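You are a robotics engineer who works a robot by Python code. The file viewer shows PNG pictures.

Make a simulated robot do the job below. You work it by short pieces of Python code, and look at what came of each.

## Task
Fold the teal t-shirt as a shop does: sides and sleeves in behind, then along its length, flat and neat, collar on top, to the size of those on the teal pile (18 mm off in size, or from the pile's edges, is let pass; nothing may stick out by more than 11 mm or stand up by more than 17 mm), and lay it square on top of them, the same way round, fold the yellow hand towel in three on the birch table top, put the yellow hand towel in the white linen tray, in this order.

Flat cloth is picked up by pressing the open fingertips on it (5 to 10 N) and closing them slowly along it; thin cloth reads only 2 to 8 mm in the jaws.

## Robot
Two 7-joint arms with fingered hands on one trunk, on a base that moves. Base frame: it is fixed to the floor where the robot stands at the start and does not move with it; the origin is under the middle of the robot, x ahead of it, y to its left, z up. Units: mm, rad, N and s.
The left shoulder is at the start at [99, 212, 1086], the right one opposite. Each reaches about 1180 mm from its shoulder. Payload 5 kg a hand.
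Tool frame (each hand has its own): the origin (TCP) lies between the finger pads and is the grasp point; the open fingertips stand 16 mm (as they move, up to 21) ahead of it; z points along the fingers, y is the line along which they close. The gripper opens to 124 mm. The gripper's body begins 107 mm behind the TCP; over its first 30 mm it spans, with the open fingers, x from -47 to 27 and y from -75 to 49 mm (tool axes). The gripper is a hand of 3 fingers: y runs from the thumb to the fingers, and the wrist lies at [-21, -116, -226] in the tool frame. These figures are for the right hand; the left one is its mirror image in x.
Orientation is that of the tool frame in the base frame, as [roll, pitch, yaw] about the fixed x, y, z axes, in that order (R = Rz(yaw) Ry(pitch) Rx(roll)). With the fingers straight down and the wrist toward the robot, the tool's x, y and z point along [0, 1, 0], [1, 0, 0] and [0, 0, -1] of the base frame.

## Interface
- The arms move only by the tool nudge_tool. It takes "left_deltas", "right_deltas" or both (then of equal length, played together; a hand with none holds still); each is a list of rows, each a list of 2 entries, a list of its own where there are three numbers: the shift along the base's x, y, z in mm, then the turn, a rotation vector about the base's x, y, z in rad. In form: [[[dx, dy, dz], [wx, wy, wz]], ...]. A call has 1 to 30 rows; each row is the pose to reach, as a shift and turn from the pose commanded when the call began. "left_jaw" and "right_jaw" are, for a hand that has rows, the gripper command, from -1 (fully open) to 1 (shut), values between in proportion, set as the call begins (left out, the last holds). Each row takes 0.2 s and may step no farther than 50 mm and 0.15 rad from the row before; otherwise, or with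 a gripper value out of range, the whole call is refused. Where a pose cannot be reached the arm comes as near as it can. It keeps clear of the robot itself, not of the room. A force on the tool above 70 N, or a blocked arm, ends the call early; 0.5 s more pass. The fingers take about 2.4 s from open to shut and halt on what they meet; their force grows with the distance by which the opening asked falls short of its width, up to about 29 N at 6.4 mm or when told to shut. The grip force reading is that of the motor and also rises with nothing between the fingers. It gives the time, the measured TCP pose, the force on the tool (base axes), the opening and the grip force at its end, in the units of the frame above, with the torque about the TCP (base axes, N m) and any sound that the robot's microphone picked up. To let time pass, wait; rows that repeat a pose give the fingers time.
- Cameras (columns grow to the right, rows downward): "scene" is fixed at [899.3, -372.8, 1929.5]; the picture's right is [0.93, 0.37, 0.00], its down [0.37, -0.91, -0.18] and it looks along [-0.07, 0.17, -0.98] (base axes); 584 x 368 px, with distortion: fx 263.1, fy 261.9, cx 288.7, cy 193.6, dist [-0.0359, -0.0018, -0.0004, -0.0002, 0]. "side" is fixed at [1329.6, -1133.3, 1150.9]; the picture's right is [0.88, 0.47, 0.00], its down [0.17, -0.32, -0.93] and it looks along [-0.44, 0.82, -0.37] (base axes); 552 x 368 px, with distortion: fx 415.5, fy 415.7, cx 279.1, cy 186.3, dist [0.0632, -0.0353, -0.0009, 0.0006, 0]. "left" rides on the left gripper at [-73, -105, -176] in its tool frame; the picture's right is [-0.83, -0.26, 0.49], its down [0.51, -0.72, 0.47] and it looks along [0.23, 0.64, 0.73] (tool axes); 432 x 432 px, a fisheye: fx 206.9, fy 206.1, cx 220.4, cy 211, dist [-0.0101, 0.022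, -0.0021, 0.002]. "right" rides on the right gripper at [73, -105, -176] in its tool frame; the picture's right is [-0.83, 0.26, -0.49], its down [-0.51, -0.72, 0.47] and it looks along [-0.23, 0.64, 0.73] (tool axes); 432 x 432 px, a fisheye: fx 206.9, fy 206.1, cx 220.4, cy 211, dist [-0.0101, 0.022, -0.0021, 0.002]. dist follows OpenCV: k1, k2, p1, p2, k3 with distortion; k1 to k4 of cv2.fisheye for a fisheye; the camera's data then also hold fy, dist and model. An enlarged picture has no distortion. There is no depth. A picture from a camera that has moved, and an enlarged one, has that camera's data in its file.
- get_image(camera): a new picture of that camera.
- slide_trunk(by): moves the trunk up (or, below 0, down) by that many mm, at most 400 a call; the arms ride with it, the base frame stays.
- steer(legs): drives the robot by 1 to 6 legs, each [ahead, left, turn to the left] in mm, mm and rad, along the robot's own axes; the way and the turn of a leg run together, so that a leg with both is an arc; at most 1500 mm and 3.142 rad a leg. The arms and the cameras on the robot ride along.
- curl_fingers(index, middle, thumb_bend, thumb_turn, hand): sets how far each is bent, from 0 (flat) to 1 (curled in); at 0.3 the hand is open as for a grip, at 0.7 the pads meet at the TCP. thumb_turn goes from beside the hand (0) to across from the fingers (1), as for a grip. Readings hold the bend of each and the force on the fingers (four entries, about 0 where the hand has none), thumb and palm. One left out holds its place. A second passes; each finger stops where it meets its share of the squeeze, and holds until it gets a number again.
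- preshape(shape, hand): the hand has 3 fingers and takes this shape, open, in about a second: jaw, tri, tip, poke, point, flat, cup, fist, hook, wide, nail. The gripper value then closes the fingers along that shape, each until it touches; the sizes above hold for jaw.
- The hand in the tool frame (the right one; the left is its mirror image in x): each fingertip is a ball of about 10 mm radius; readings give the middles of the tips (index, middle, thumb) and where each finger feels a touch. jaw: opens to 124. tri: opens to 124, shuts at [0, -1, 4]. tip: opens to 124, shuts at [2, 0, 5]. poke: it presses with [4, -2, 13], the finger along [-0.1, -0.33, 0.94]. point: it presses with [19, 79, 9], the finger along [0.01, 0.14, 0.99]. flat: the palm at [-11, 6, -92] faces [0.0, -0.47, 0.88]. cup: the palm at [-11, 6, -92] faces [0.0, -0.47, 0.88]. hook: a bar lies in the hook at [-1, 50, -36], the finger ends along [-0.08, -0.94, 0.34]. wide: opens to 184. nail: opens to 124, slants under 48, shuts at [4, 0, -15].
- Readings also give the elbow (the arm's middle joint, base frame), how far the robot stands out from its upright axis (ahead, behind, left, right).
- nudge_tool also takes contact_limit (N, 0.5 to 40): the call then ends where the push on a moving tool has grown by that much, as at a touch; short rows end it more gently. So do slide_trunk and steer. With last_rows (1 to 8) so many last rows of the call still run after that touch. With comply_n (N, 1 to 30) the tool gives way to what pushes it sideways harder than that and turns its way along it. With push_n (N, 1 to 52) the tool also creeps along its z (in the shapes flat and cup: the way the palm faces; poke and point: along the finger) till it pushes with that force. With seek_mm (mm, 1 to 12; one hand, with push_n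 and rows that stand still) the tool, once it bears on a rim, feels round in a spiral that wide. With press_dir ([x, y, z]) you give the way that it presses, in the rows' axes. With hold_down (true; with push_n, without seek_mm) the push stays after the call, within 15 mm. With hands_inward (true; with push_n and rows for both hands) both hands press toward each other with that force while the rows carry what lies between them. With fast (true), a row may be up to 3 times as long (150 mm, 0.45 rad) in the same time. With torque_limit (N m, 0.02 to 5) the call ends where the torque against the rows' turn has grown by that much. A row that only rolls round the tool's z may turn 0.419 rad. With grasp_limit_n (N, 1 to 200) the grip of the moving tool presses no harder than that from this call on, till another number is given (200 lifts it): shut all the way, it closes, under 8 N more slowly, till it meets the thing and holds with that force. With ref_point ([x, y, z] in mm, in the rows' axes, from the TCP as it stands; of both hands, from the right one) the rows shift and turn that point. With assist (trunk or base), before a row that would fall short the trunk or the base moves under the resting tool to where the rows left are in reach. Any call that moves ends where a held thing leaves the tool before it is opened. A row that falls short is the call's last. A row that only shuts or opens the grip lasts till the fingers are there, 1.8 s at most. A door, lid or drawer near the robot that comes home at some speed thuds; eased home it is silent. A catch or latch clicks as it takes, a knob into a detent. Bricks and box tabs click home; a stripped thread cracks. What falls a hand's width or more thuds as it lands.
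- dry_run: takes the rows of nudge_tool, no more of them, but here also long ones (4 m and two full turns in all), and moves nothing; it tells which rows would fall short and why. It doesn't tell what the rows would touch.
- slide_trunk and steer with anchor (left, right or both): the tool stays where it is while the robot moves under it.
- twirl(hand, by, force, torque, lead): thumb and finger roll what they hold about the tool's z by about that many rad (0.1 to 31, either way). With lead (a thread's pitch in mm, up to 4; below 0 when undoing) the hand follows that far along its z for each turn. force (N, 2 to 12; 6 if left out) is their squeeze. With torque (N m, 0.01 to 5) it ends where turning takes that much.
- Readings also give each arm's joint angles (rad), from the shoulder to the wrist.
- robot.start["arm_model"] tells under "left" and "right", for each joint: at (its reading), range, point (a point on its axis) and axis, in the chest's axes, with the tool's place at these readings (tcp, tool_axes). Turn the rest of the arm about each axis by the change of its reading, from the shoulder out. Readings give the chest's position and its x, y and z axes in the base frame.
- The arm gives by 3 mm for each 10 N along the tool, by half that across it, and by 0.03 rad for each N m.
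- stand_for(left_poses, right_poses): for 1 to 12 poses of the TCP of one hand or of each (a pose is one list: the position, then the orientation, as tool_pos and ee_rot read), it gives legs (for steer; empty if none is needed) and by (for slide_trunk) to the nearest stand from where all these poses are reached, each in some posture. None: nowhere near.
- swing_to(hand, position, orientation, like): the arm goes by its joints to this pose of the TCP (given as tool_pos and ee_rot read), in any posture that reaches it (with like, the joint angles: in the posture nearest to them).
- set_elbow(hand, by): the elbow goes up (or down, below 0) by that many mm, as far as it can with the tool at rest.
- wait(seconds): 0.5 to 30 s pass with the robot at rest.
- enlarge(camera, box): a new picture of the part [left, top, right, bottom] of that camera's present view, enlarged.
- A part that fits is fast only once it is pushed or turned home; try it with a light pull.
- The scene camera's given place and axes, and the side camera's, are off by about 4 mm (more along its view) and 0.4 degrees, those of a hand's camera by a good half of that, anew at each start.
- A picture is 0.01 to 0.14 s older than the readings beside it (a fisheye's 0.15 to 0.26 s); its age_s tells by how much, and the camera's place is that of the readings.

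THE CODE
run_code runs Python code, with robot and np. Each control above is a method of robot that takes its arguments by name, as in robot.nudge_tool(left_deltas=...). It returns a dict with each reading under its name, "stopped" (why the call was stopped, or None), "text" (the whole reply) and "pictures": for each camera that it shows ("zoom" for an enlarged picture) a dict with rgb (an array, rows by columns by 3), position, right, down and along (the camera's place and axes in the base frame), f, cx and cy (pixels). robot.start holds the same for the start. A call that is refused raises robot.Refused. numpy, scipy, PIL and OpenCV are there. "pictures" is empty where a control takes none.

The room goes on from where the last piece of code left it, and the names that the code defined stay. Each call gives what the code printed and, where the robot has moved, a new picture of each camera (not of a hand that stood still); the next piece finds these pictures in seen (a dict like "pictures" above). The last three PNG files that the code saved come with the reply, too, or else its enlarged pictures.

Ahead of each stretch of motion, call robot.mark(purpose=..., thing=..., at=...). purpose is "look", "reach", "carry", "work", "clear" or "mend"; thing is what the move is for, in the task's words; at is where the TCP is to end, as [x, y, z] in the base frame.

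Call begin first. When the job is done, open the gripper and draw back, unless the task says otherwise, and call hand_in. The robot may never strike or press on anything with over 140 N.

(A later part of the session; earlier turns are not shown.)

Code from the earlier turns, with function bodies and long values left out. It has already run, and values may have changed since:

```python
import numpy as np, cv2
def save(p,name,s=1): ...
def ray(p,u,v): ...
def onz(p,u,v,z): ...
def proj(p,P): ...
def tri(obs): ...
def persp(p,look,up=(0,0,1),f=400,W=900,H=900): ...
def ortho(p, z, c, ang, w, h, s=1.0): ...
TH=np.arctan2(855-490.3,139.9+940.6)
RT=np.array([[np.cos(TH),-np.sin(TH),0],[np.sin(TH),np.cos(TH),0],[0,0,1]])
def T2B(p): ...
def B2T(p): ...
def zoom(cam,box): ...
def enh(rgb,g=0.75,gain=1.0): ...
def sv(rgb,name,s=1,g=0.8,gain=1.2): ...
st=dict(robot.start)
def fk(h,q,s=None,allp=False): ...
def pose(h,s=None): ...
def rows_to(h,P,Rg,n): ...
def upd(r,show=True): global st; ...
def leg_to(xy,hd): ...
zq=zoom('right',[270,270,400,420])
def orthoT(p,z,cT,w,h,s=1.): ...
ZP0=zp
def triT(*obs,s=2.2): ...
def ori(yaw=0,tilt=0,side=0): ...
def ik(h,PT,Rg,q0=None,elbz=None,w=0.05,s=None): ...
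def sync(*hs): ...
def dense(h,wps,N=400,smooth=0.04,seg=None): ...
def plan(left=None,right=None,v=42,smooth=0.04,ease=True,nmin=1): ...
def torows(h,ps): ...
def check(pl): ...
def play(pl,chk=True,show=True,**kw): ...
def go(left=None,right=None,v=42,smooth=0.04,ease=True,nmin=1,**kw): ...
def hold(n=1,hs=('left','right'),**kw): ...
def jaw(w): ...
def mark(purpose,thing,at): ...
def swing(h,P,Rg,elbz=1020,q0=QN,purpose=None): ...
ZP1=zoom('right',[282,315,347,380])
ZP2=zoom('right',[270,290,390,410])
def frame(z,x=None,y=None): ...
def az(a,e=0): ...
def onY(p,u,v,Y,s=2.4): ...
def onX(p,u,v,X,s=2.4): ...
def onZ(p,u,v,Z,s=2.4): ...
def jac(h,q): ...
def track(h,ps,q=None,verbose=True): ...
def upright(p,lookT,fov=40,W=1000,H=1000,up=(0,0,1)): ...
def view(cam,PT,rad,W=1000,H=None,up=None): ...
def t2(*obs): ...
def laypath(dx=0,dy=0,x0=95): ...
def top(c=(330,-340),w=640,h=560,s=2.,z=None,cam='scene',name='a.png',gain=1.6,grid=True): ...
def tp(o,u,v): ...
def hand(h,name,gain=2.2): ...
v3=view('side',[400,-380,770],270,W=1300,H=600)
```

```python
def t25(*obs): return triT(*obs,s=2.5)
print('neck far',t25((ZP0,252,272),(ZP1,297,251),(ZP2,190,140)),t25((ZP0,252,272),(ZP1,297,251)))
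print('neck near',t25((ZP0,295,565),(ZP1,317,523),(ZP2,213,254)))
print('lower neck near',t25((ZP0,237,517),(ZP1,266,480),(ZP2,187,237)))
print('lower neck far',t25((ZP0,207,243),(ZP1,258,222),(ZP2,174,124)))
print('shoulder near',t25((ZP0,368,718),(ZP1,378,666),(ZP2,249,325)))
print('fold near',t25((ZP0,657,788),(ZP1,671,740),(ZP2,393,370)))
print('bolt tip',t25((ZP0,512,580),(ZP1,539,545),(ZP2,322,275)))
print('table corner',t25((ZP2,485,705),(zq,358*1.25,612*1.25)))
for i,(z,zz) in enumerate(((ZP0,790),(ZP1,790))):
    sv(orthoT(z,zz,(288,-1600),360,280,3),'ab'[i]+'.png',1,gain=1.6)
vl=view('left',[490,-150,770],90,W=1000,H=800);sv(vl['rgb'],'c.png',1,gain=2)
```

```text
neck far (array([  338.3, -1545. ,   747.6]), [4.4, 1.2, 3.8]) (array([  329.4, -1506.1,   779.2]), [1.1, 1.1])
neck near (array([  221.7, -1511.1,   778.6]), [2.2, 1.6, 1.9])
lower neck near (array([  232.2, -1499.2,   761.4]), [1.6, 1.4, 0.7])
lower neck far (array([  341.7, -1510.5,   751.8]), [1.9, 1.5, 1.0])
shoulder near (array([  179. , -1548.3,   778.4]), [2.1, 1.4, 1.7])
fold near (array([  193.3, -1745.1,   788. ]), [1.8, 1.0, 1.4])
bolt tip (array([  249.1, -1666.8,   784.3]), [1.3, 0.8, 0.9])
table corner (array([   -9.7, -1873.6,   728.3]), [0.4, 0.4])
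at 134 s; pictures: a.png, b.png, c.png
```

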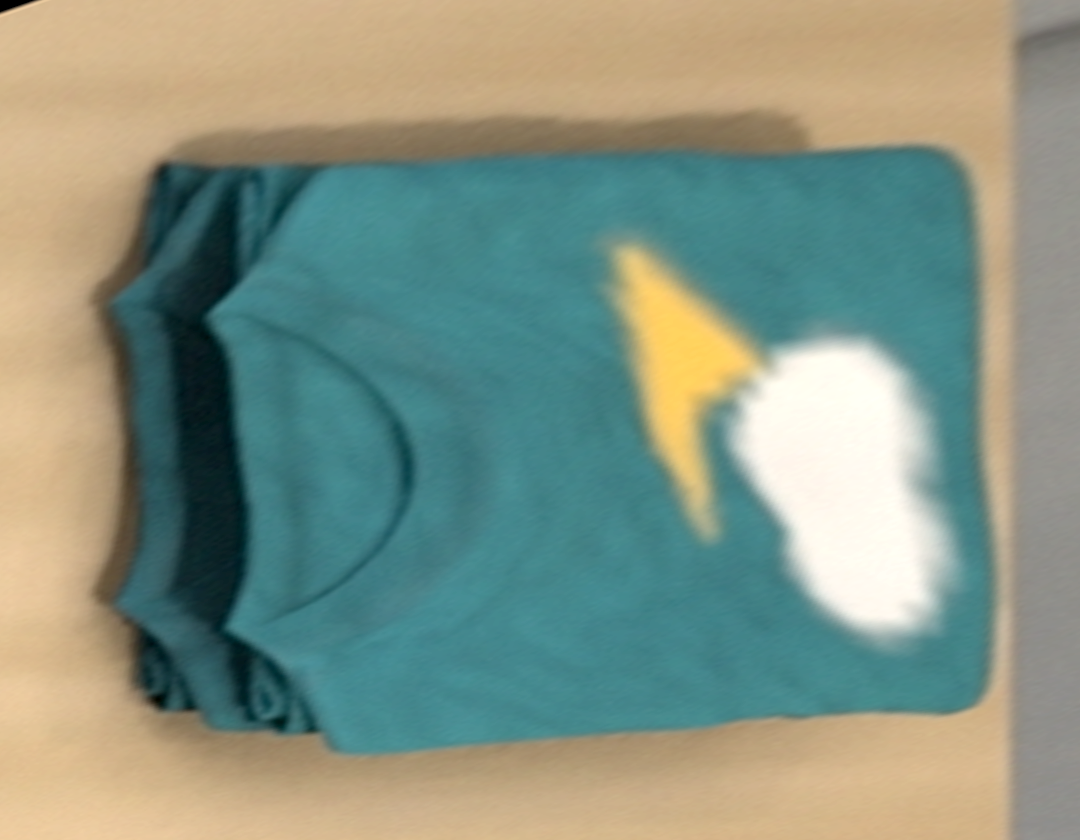

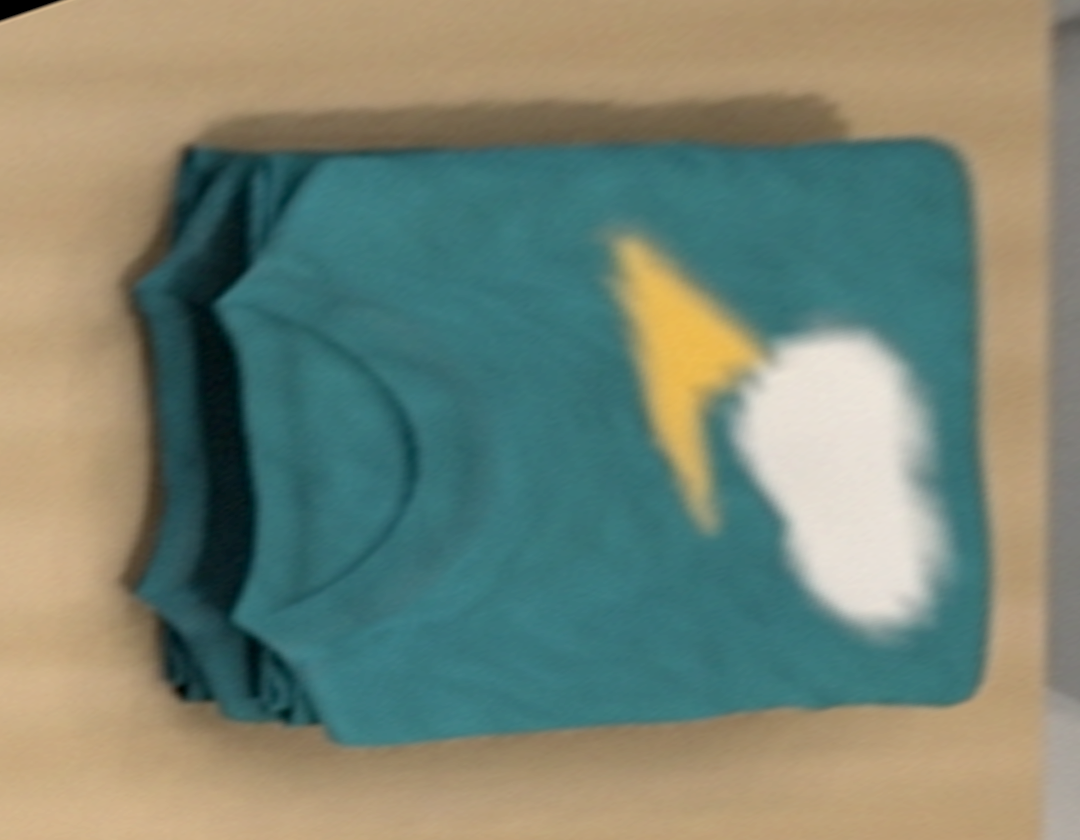

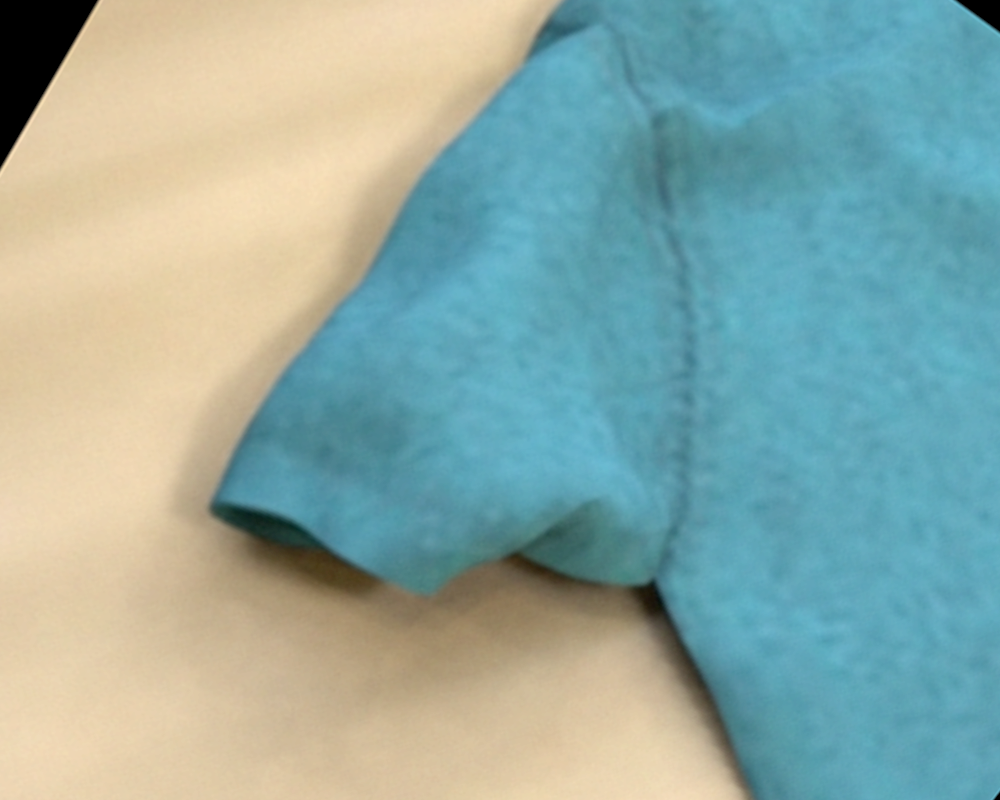

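```python
YC=-340
GL=np.array([179,-497,781.]);GR=np.array([503,-587,781.]);STEP=135
pl=plan(left=[(GL+[-STEP,0,90],ori(-90))],right=[(GR+[-STEP,0,90],ori(90))],v=46)
o1=track('left',pl['left']);o2=track('right',pl['right']);print(check(pl)[1][:300])
import copy
s2=copy.deepcopy({k:st[k] for k in('chest position','chest axes')});s2['chest position']=(np.array(s2['chest position'])+RT@[STEP,0,0]).tolist()
for h,P,y in(('right',GR,90),('right',[503,-440,900],90),('right',[503,-295,790],90),('left',GL,-90),('left',[179,-385,790],-90)):
    q,e,el=ik(h,P,ori(y),q0=(o2 if h=='right' else o1)[-1][0],s=s2);print(h,np.round(q,2).tolist(),round(e,1),el)
```

```text
left end q [1.06, 0.43, -1.22, 2.01, 1.01, -1.18, -0.21] elb [ -49.   39. 1013.] min elb z 1013 max err 0.0
right end q [1.56, 0.74, -1.56, 1.16, 2.1, -1.1, -1.38] elb [ -11. -849. 1217.] min elb z 1217 max err 0.0
every row is in reach
left fingertips at the last pose, as now bent (base frame): [[692.0, -345.0, 864.0], [715.0, -338.0, 864.0], [682.0, -289.0, 865.0]]
right fingertips at the last pose, as now bent (base frame): [[1012.0, -276.0, 862.0], [1035.0, -268.0, 863.0], [1037.0, -326.0, 863.0]]
right [1.46, 0.66, -1.55, 1.02, 2.11, -1.06, -1.51] 0.0 [ 129.9 -819.5 1170.9]
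right [1.62, 0.6, -1.6, 1.26, 2.02, -1.0, -1.14] 0.0 [ 165.7 -795.  1227.7]
right [1.51, 0.32, -1.65, 1.04, 1.97, -0.86, -1.13] 0.0 [ 199.3 -672.1 1165.2]
left [0.97, 0.43, -1.27, 1.89, 0.96, -1.05, -0.31] 0.0 [ 58.   37.9 986.2]
left [0.95, 0.66, -1.22, 2.01, 1.08, -1.01, -0.42] 0.0 [  21.2  136.  1020. ]
at 134 s; pictures: scene, side
```

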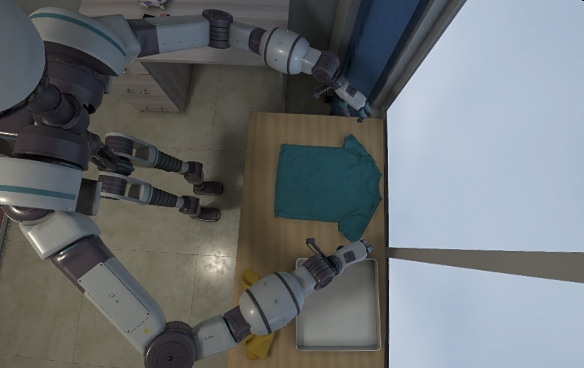

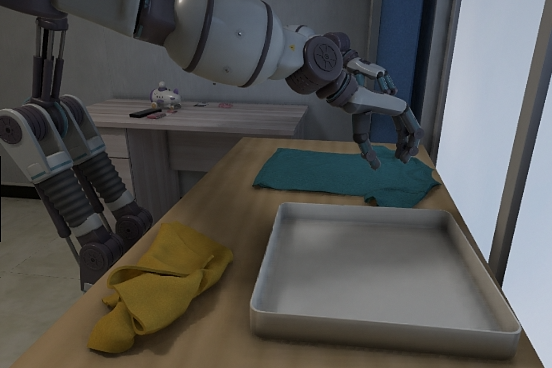

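```python
mark('reach','teal t-shirt',GR+[0,0,90])
play(pl,chk=False,show=False,left_jaw=jaw(44),right_jaw=jaw(48))
r=upd(robot.steer(legs=[leg_to(T2B([-410+STEP,-340,0]),TH)]));sync();print(B2T(r['robot x, y, heading']),r['robot x, y, heading'][2]-TH)
o=top(c=(380,-340))
vr=view('right',[490,-560,765],100,W=1000,H=800);sv(vr['rgb'],'b.png',1,gain=2)
vl=view('left',[175,-495,762],70,W=1000,H=800);sv(vl['rgb'],'c.png',1,gain=2)
```

```text
t 139.9 stopped: None
  left T [ 177.5 -497.3  868.3] F [-0.3 -0.3  0.4] w 43.4 gf 0.0 ff [0.0, 0.0, 0.1, 0.0, 0.0, 0.1] elb [  82.   40. 1012.] q [1.05, 0.43, -1.22, 2.01, 1.02, -1.17, -0.22]
  right T [ 502.3 -588.   868.8] F [0.8 0.2 0.2] w 45.5 gf 0.0 ff [0.0, 0.1, 0.1, 0.0, 0.0, 0.1] elb [ 124. -848. 1211.] q [1.54, 0.73, -1.52, 1.15, 2.07, -1.12, -1.39]
[-276.8 -343.6    0.3] -0.003521819308427987
at 140 s; pictures: scene, right, left, side, a.png, b.png, c.png
```

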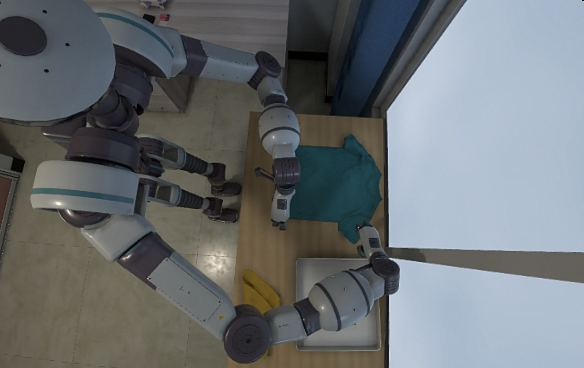

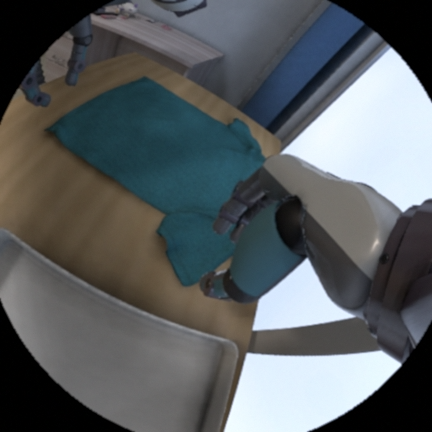

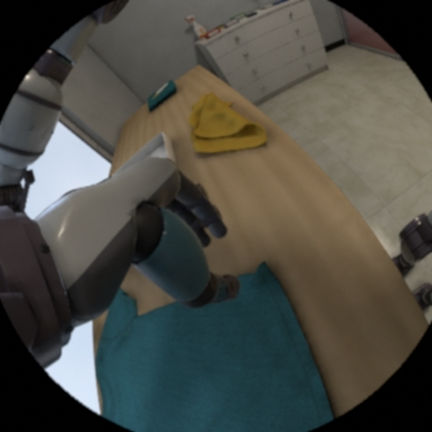

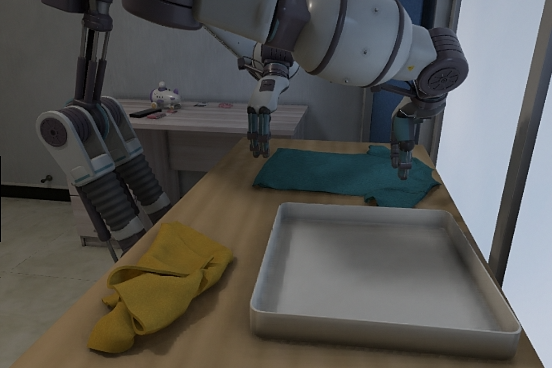

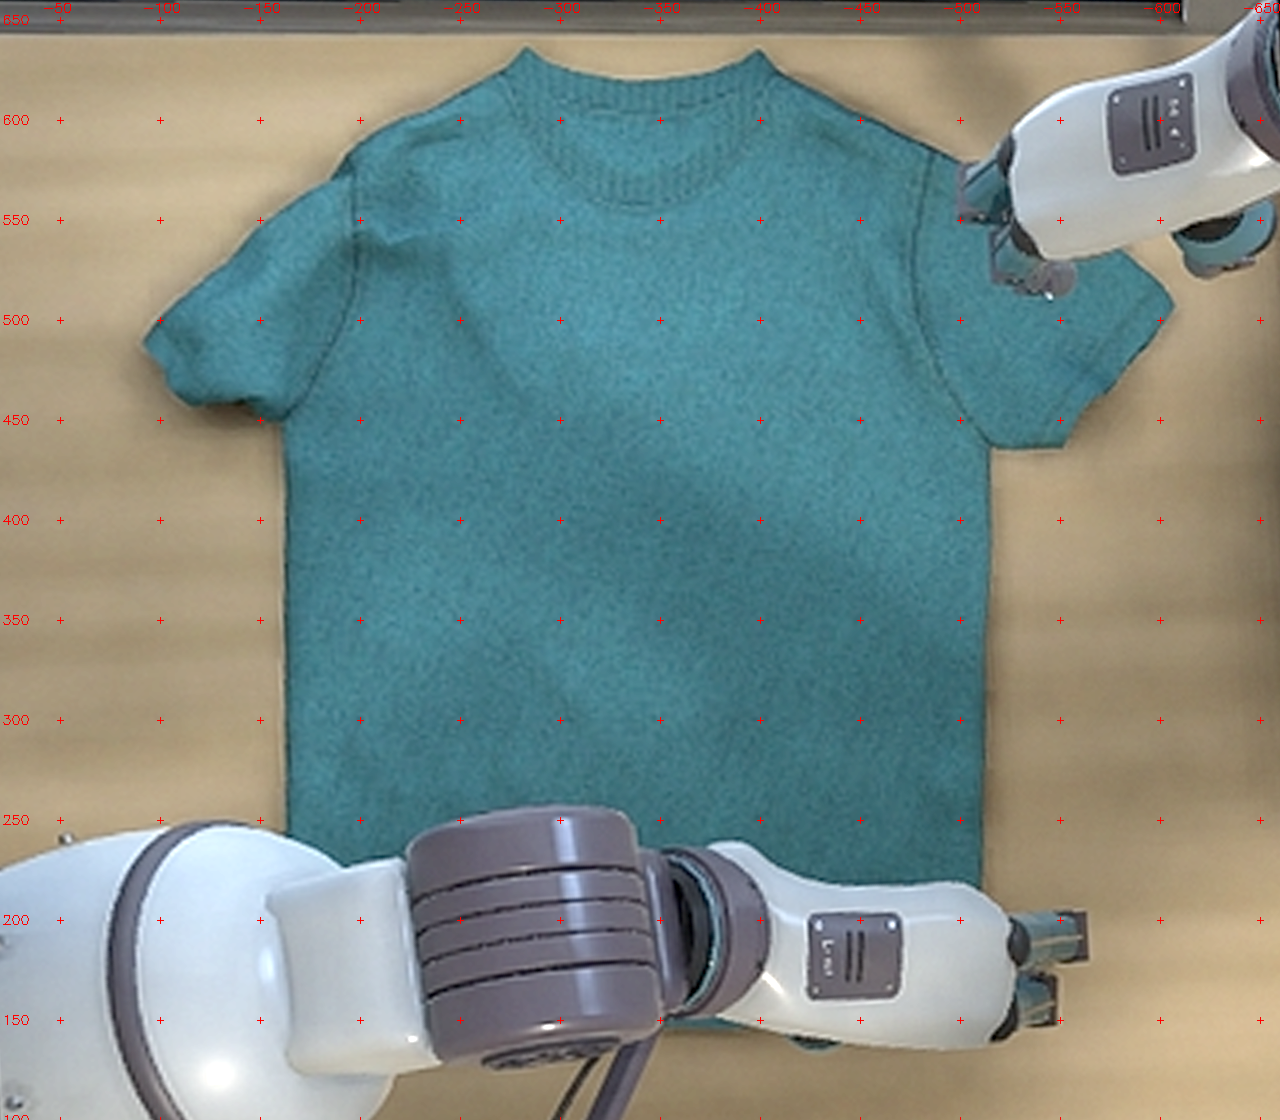

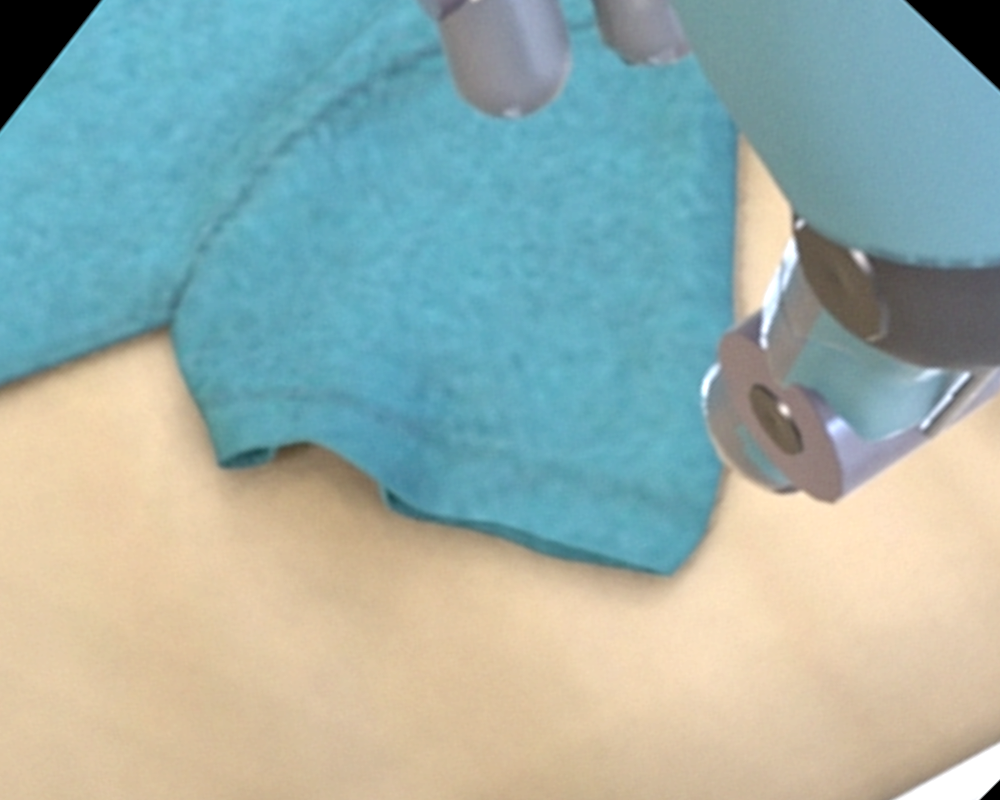

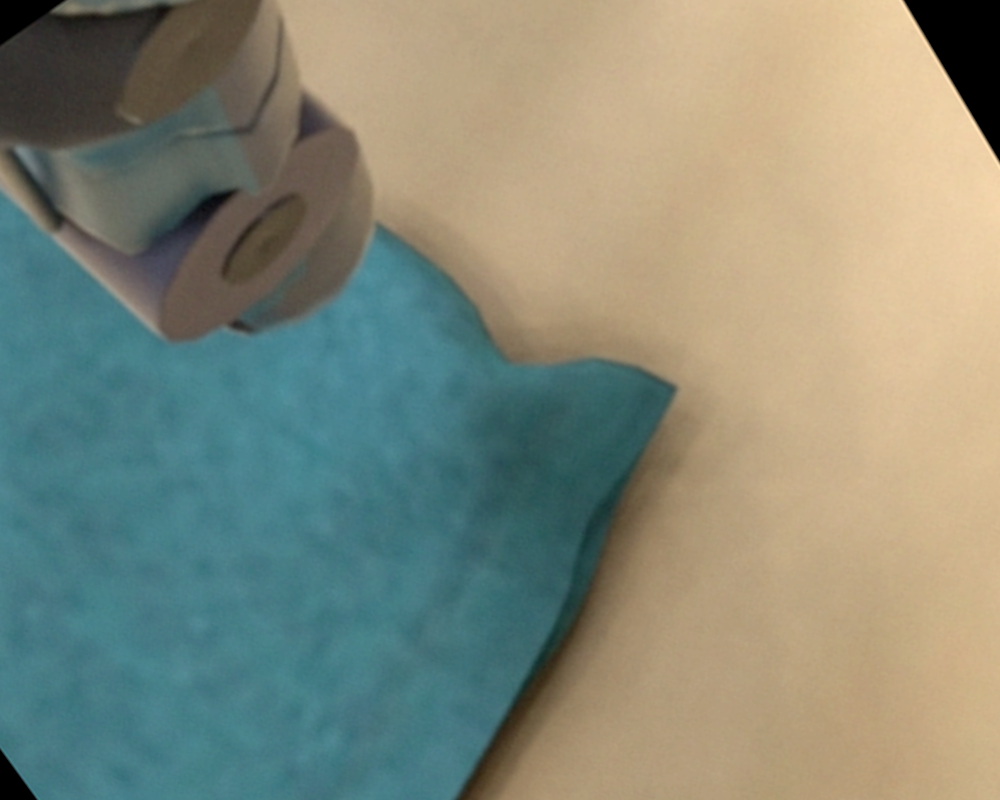

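```python
def pinch(L=None,R=None,n=11,v=25,push=6):
    hs=[h for h,g in(('left',L),('right',R)) if g]
    go(left=[L] if L else None,right=[R] if R else None,v=v,show=False)
    hold(3,hs=hs,push_n=push,show=False);print('touch',[(h,B2T(pose(h)[0]).round(1).tolist(),st[h+'_finger forces'],st[h+'_force']) for h in hs])
    hold(n,hs=hs,push_n=push,**{h+'_jaw':1 for h in hs});print([st[h+'_fingertips'] for h in hs])
mark('reach','teal t-shirt',[505,-591,778])
pinch(L=([180,-496,780],ori(-90,-1)),R=([505,-591,780],ori(90,3.5)))
hand('left','a.png');hand('right','b.png')
```

```text
touch [('left', [179.5, -497.5, 777.6], [2.5, 0.5, 0.0, 0.0, 0.0, 0.0], [-0.1, 0.3, 7.0]), ('right', [503.8, -591.3, 778.5], [0.0, 0.1, 0.1, 0.0, 6.4, 0.0], [0.2, -1.0, 6.1])]
t 145.8 stopped: None
  left T [ 179.3 -495.6  776.9] F [-1.2  1.1  5.4] w 0.0 gf 28.8 ff [0.0, 0.0, 0.1, 0.0, 0.0, 0.0] elb [ 55.  34. 988.] q [0.98, 0.42, -1.28, 1.88, 0.95, -1.07, -0.32]
  right T [ 503.4 -592.   776. ] F [-0.4 -0.3  5.2] w 0.2 gf 28.6 ff [0.1, 0.0, 0.0, 0.0, 0.0, 0.0] elb [ 126. -817. 1156.] q [1.41, 0.65, -1.47, 0.95, 2.14, -1.1, -1.57]
  | left joints allow a turn about the tool's z of: [3.142, -2.793] | right joints allow a turn about the tool's z of: [0.873, -1.571]
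[[[-9.9, 5.5, 4.7], [14.9, 2.2, 3.0], [0.6, -12.4, 4.5]], [[9.4, 0.8, 4.0], [-16.5, -1.3, 2.6], [-1.9, -4.4, 2.7]]]
at 147 s; pictures: scene, right, left, side, a.png, b.png
```

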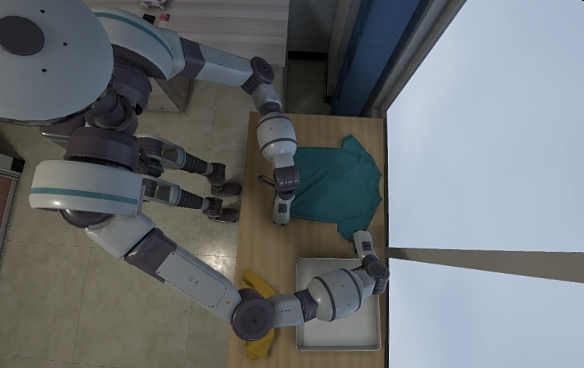

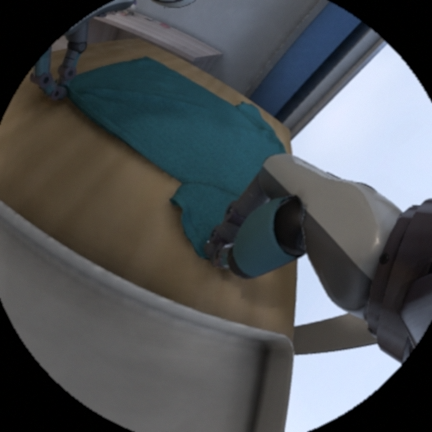

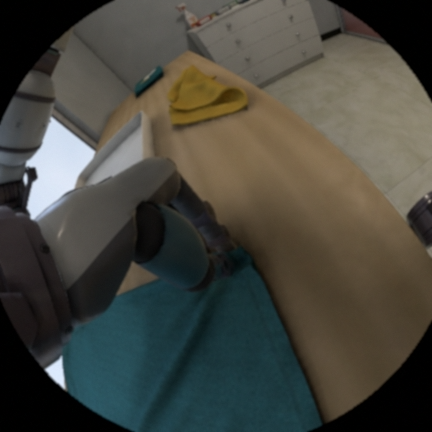

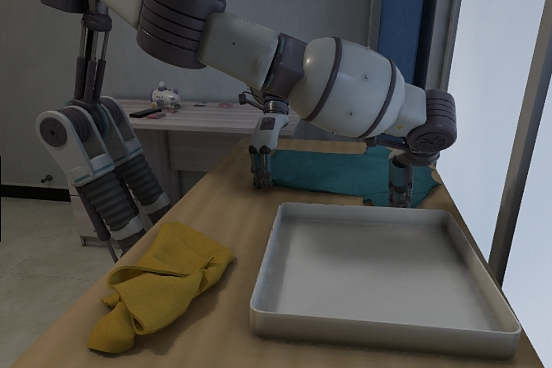

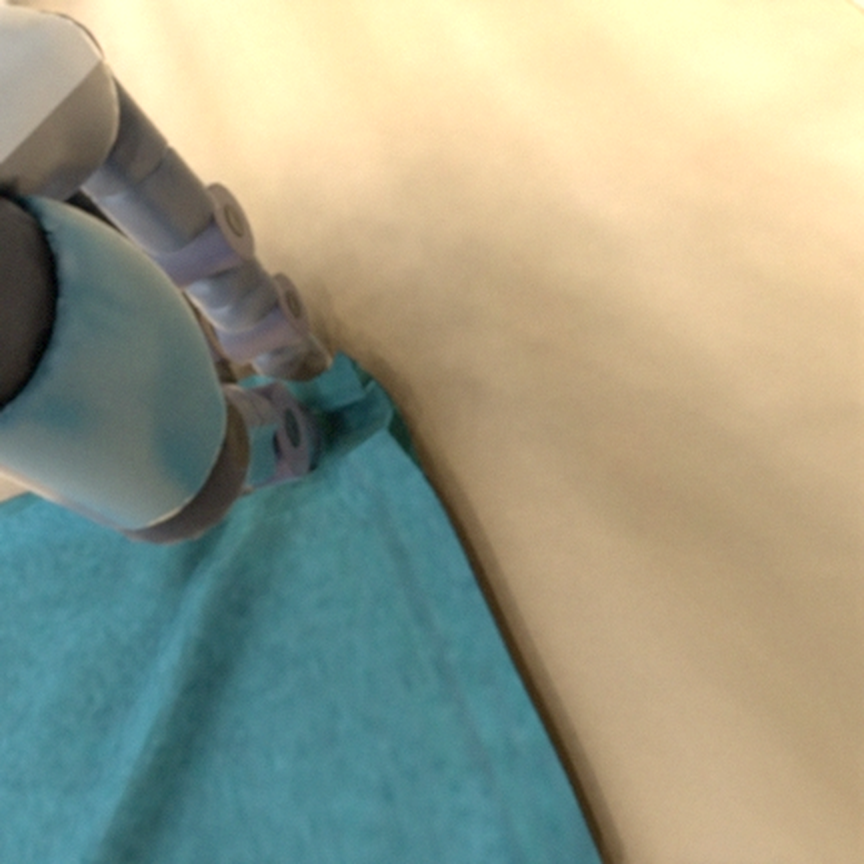

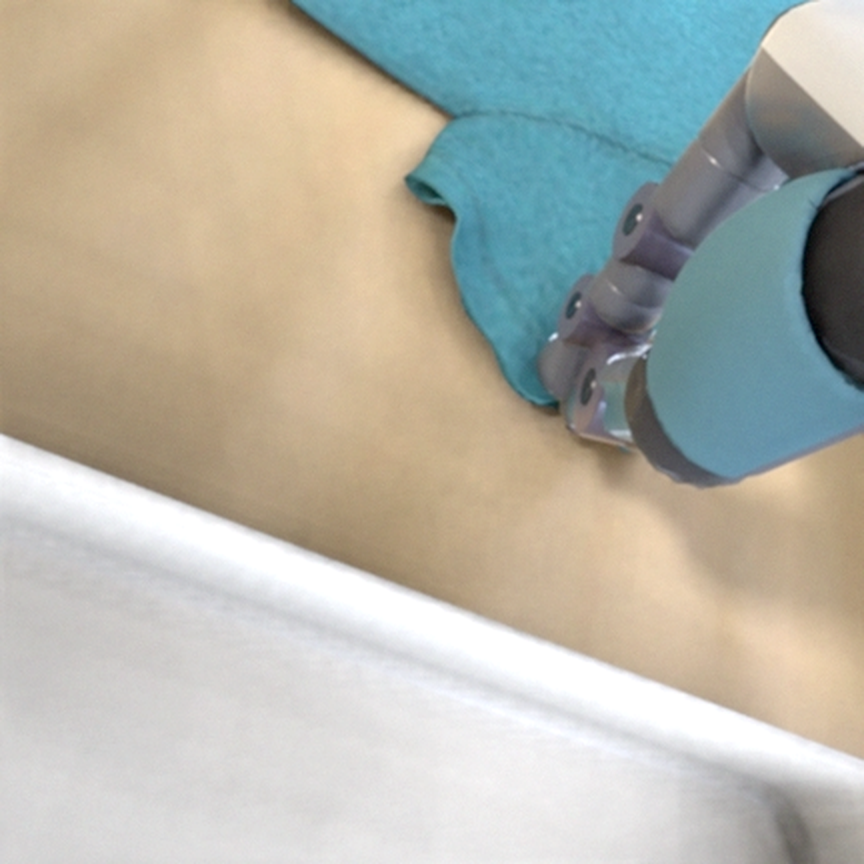

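```python
o=top(c=(380,-340))
vr=view('right',[500,-590,770],45,W=900,H=700);sv(vr['rgb'],'b.png',1,gain=2)
```

```text
at 148 s; pictures: a.png, b.png
```

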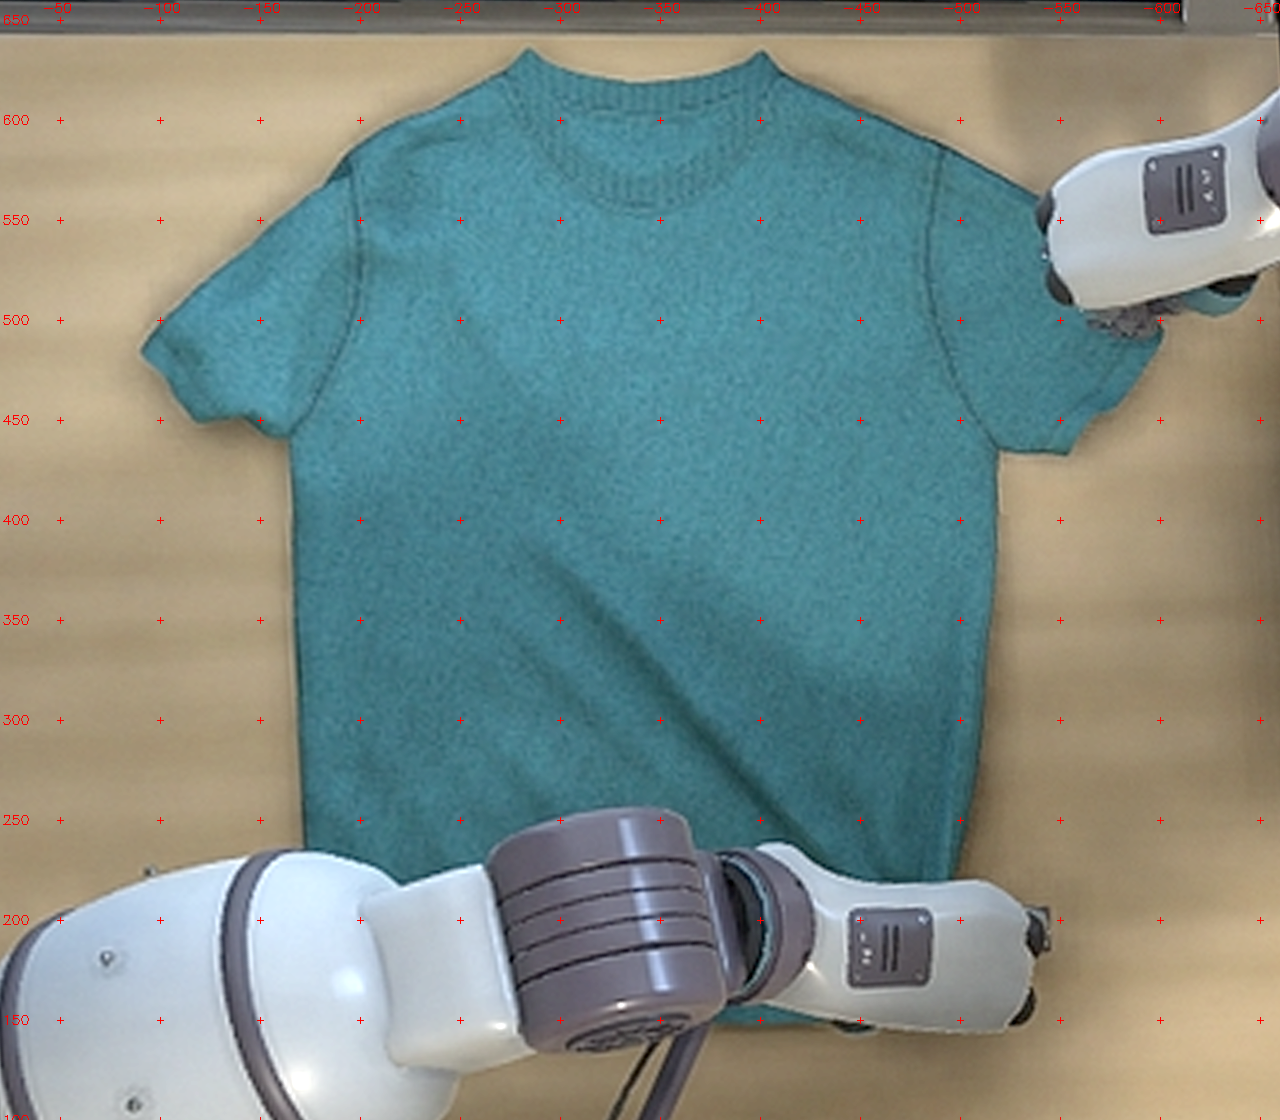

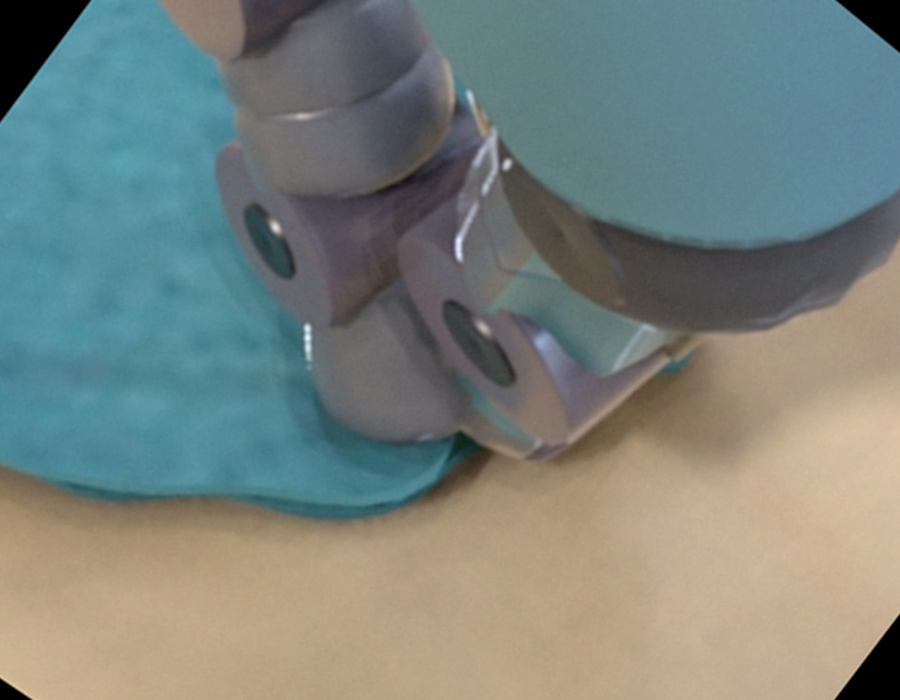

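```python
def arc(p0,yf,yend,zend,hgt,a0,a1,n=5,x1=None):
    out=[]
    for a in np.radians(np.linspace(a0,a1,n+1)[1:]):
        f=(1-np.cos(a))/2;x=p0[0] if x1 is None else p0[0]+(x1-p0[0])*f
        out.append(np.array([x,p0[1]+(yend-p0[1])*f,p0[2]+(zend-p0[2])*f+hgt*np.sin(a)]))
    return out
PL0=np.array([179.5,-495,778]);PR0=np.array([504,-591,778])
aL=lambda a0,a1,n:[(p,ori(-90,0)) for p in arc(PL0,0,-402,792,34,a0,a1,n)]
aR=lambda a0,a1,n:[(p,ori(90,2)) for p in arc(PR0,0,-308,794,108,a0,a1,n)]
mark('work','teal t-shirt',aR(0,75,4)[-1][0])
go(left=aL(0,75,4),right=aR(0,75,4),v=24,smooth=0.05)
v3=view('side',[380,-480,810],240,W=1300,H=700);sv(v3['rgb'],'c.png',1,gain=1.6)
```

```text
t 150.4 stopped: None
  left T [ 179.9 -460.6  813.2] F [-0.2  0.2 -0.1] w 0.0 gf 28.7 ff [0.0, 0.0, 0.1, 0.0, 0.1, 0.1] elb [  52.   72. 1003.] q [0.99, 0.51, -1.23, 1.98, 1.02, -1.09, -0.32]
  right T [ 506.1 -483.3  885. ] F [0.  0.1 0. ] w 0.2 gf 29.5 ff [0.0, 0.0, 0.0, 0.0, 0.0, 0.1] elb [ 149. -814. 1208.] q [1.55, 0.64, -1.51, 1.21, 2.03, -1.05, -1.24]
  | left joints allow a turn about the tool's z of: [3.316, -2.793] | right joints allow a turn about the tool's z of: [0.698, -1.92]
at 151 s; pictures: scene, right, left, side, c.png
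```

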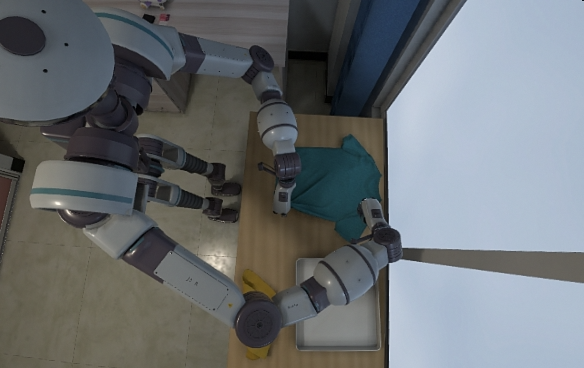

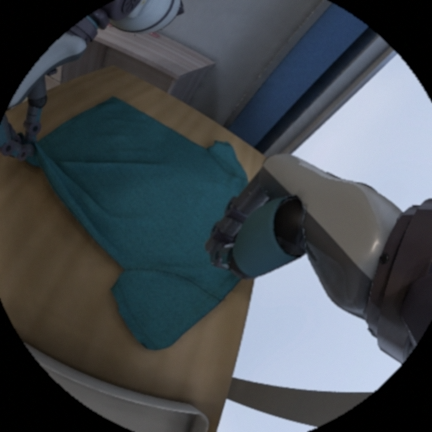

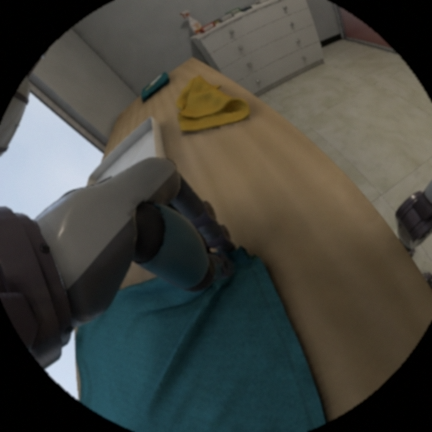

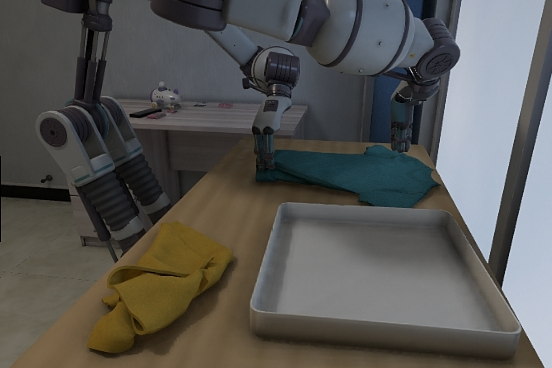

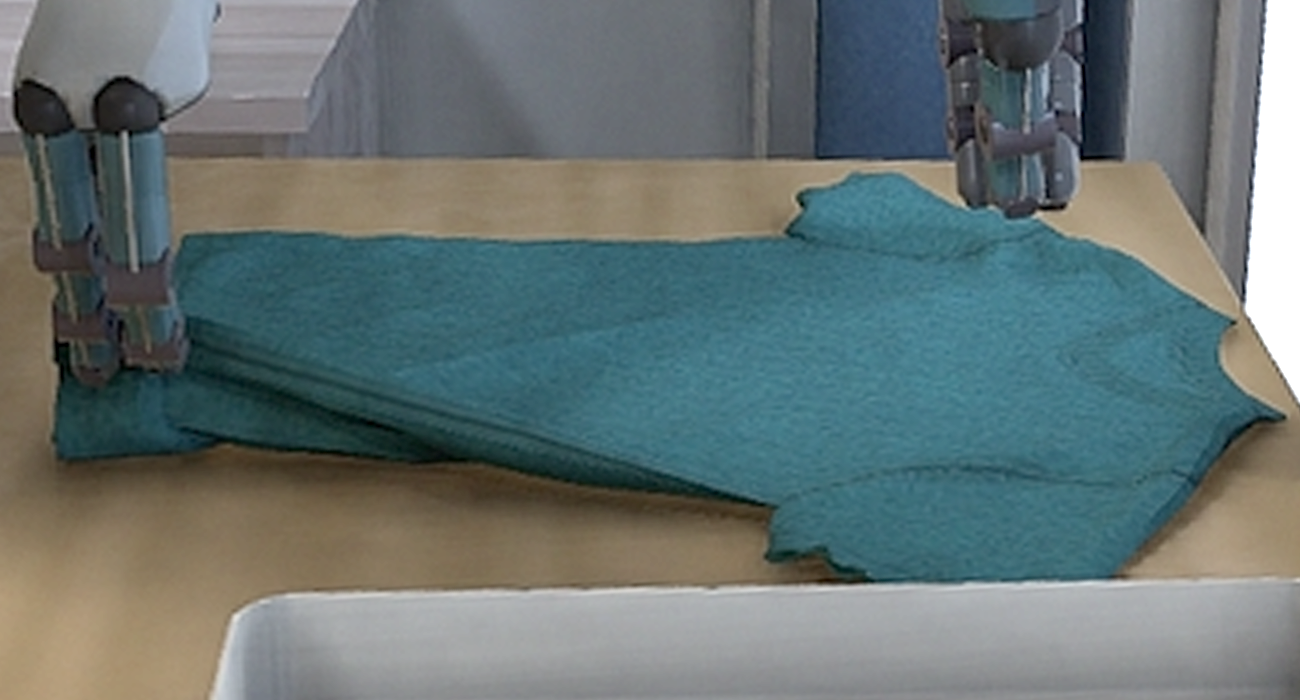

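```python
o=top(c=(380,-340))
vr=view('right',[500,-560,765],90,W=1000,H=800);sv(vr['rgb'],'b.png',1,gain=2)
vr2=view('right',[210,-470,780],100,W=1000,H=800);sv(vr2['rgb'],'c.png',1,gain=2)
```

```text
at 156 s; pictures: a.png, b.png, c.png
```

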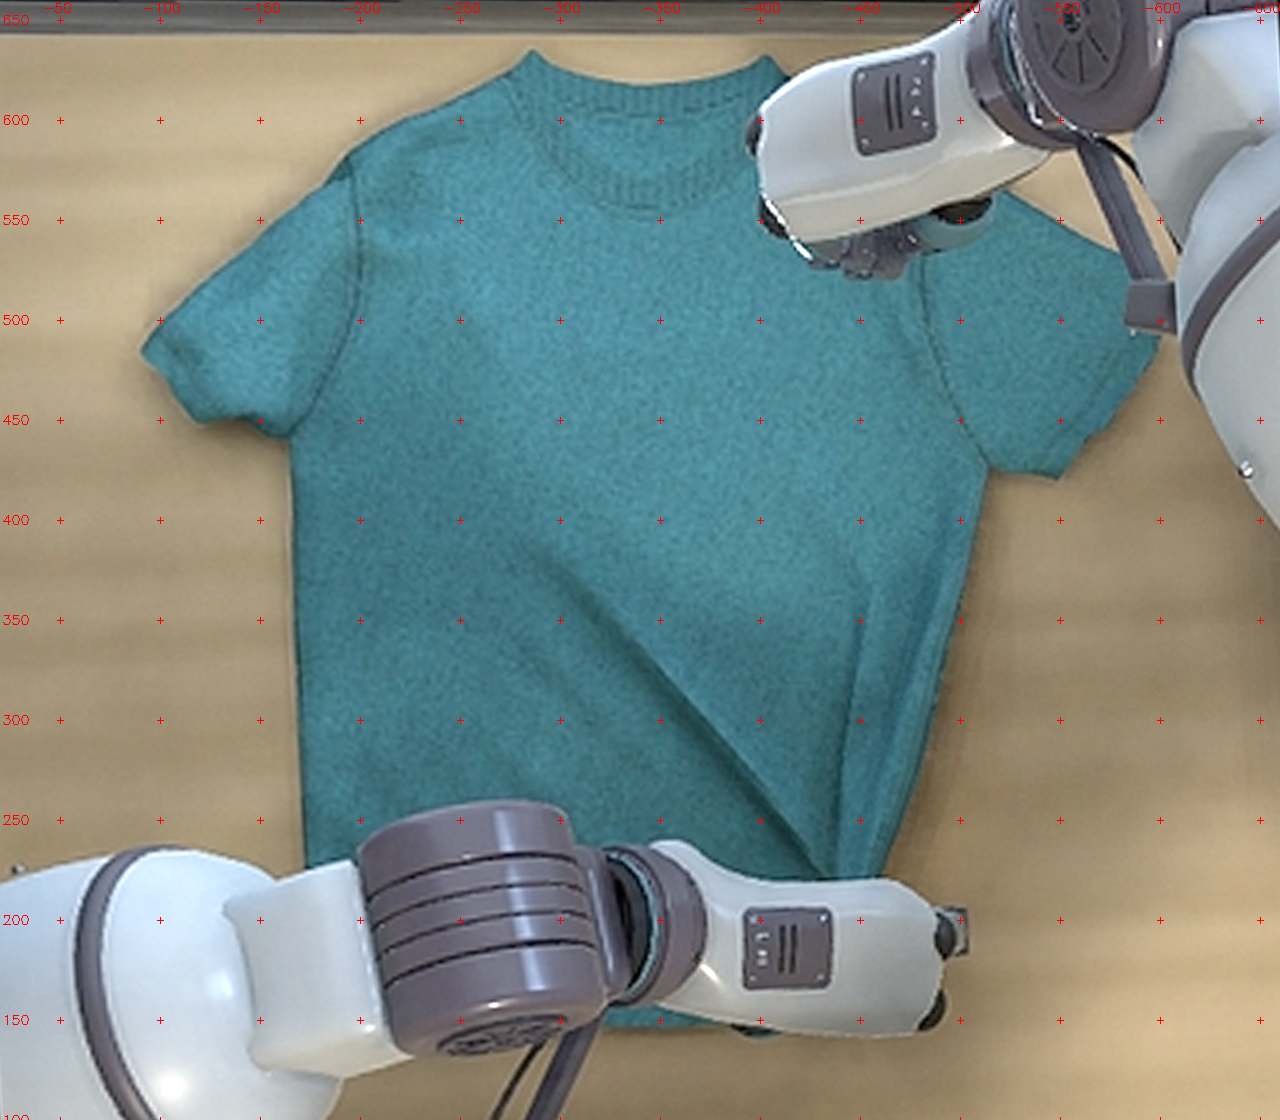

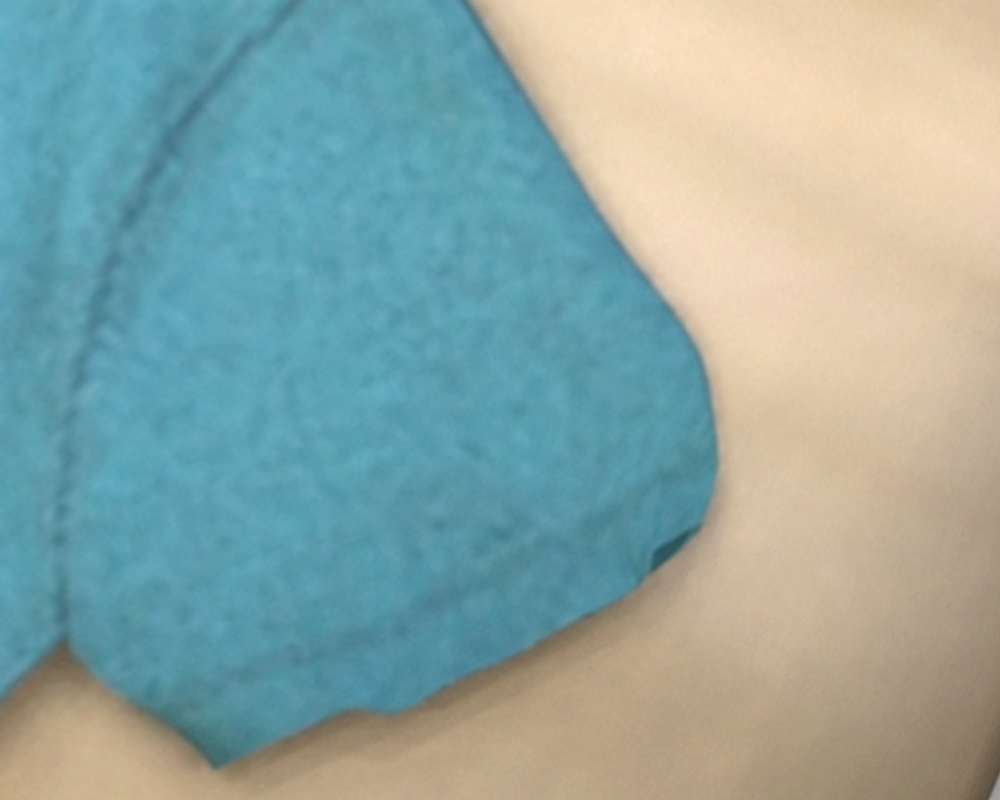

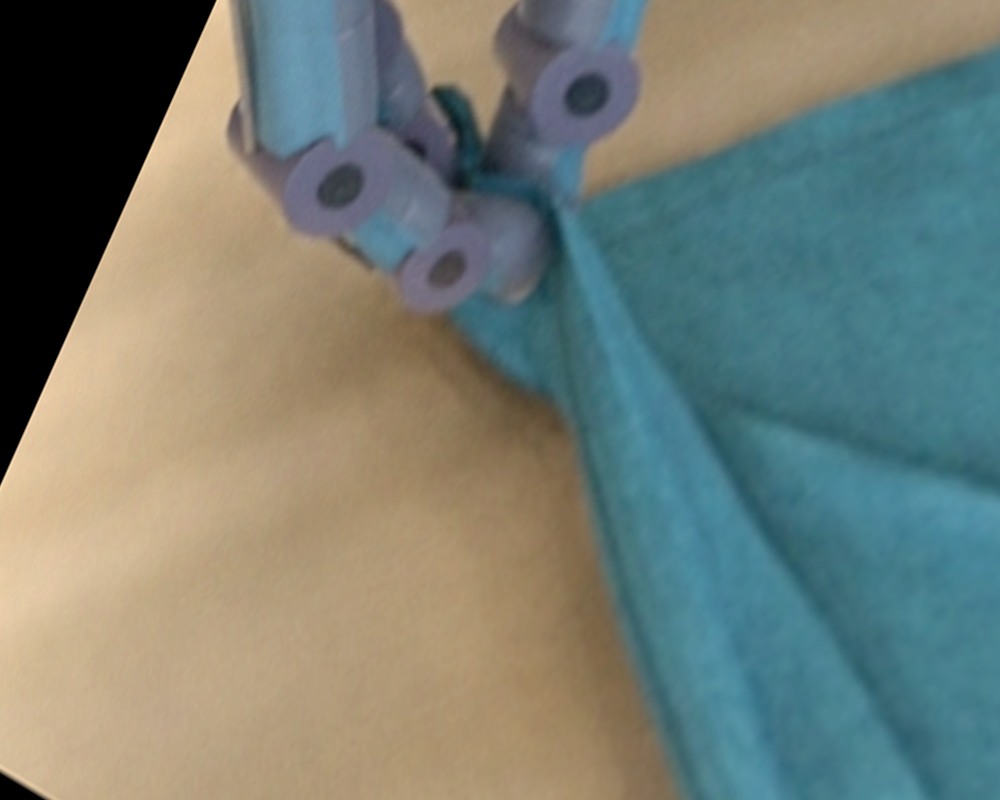

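```python
mark('mend','teal t-shirt',[494,-556,778])
go(right=[([496,-550,830],ori(90,1.5)),([494,-556,781],ori(90,1.5))],v=22,right_jaw=jaw(50),show=False)
hold(3,hs=['right'],push_n=7,show=False);print(B2T(pose('right')[0]),st['right_finger forces'],st['right_gripper_width'])
hold(12,hs=['right'],push_n=7,right_jaw=1);print(st['right_fingertips'])
vr=view('right',[495,-556,772],60,W=900,H=700);sv(vr['rgb'],'b.png',1,gain=2)
o=top(c=(380,-340))
```

```text
[ 495.1 -556.2  778.7] [0.0, 0.0, 0.1, 0.0, 0.0, 0.0] 49.1
t 162.4 stopped: None
  left T [ 179.7 -461.2  813.1] F [0.8 1.7 0. ] w 0.0 gf 29.1 ff [0.0, 0.1, 0.0, 0.0, 0.1, 0.0] elb [  52.   70. 1005.] q [0.99, 0.5, -1.24, 1.97, 1.02, -1.09, -0.32]
  right T [ 494.4 -555.3  778.4] F [ 0.  -0.4  5.1] w 0.0 gf 29.0 ff [0.1, 0.0, 0.0, 0.0, 0.1, 0.1] elb [ 128. -816. 1154.] q [1.42, 0.65, -1.49, 1.05, 2.07, -1.04, -1.47]
  | right joints allow a turn about the tool's z of: [0.698, -1.745]
[[6.6, 6.1, 5.4], [-16.0, 1.9, 5.2], [-1.6, -11.8, 4.5]]
at 163 s; pictures: scene, right, side, b.png, a.png
```

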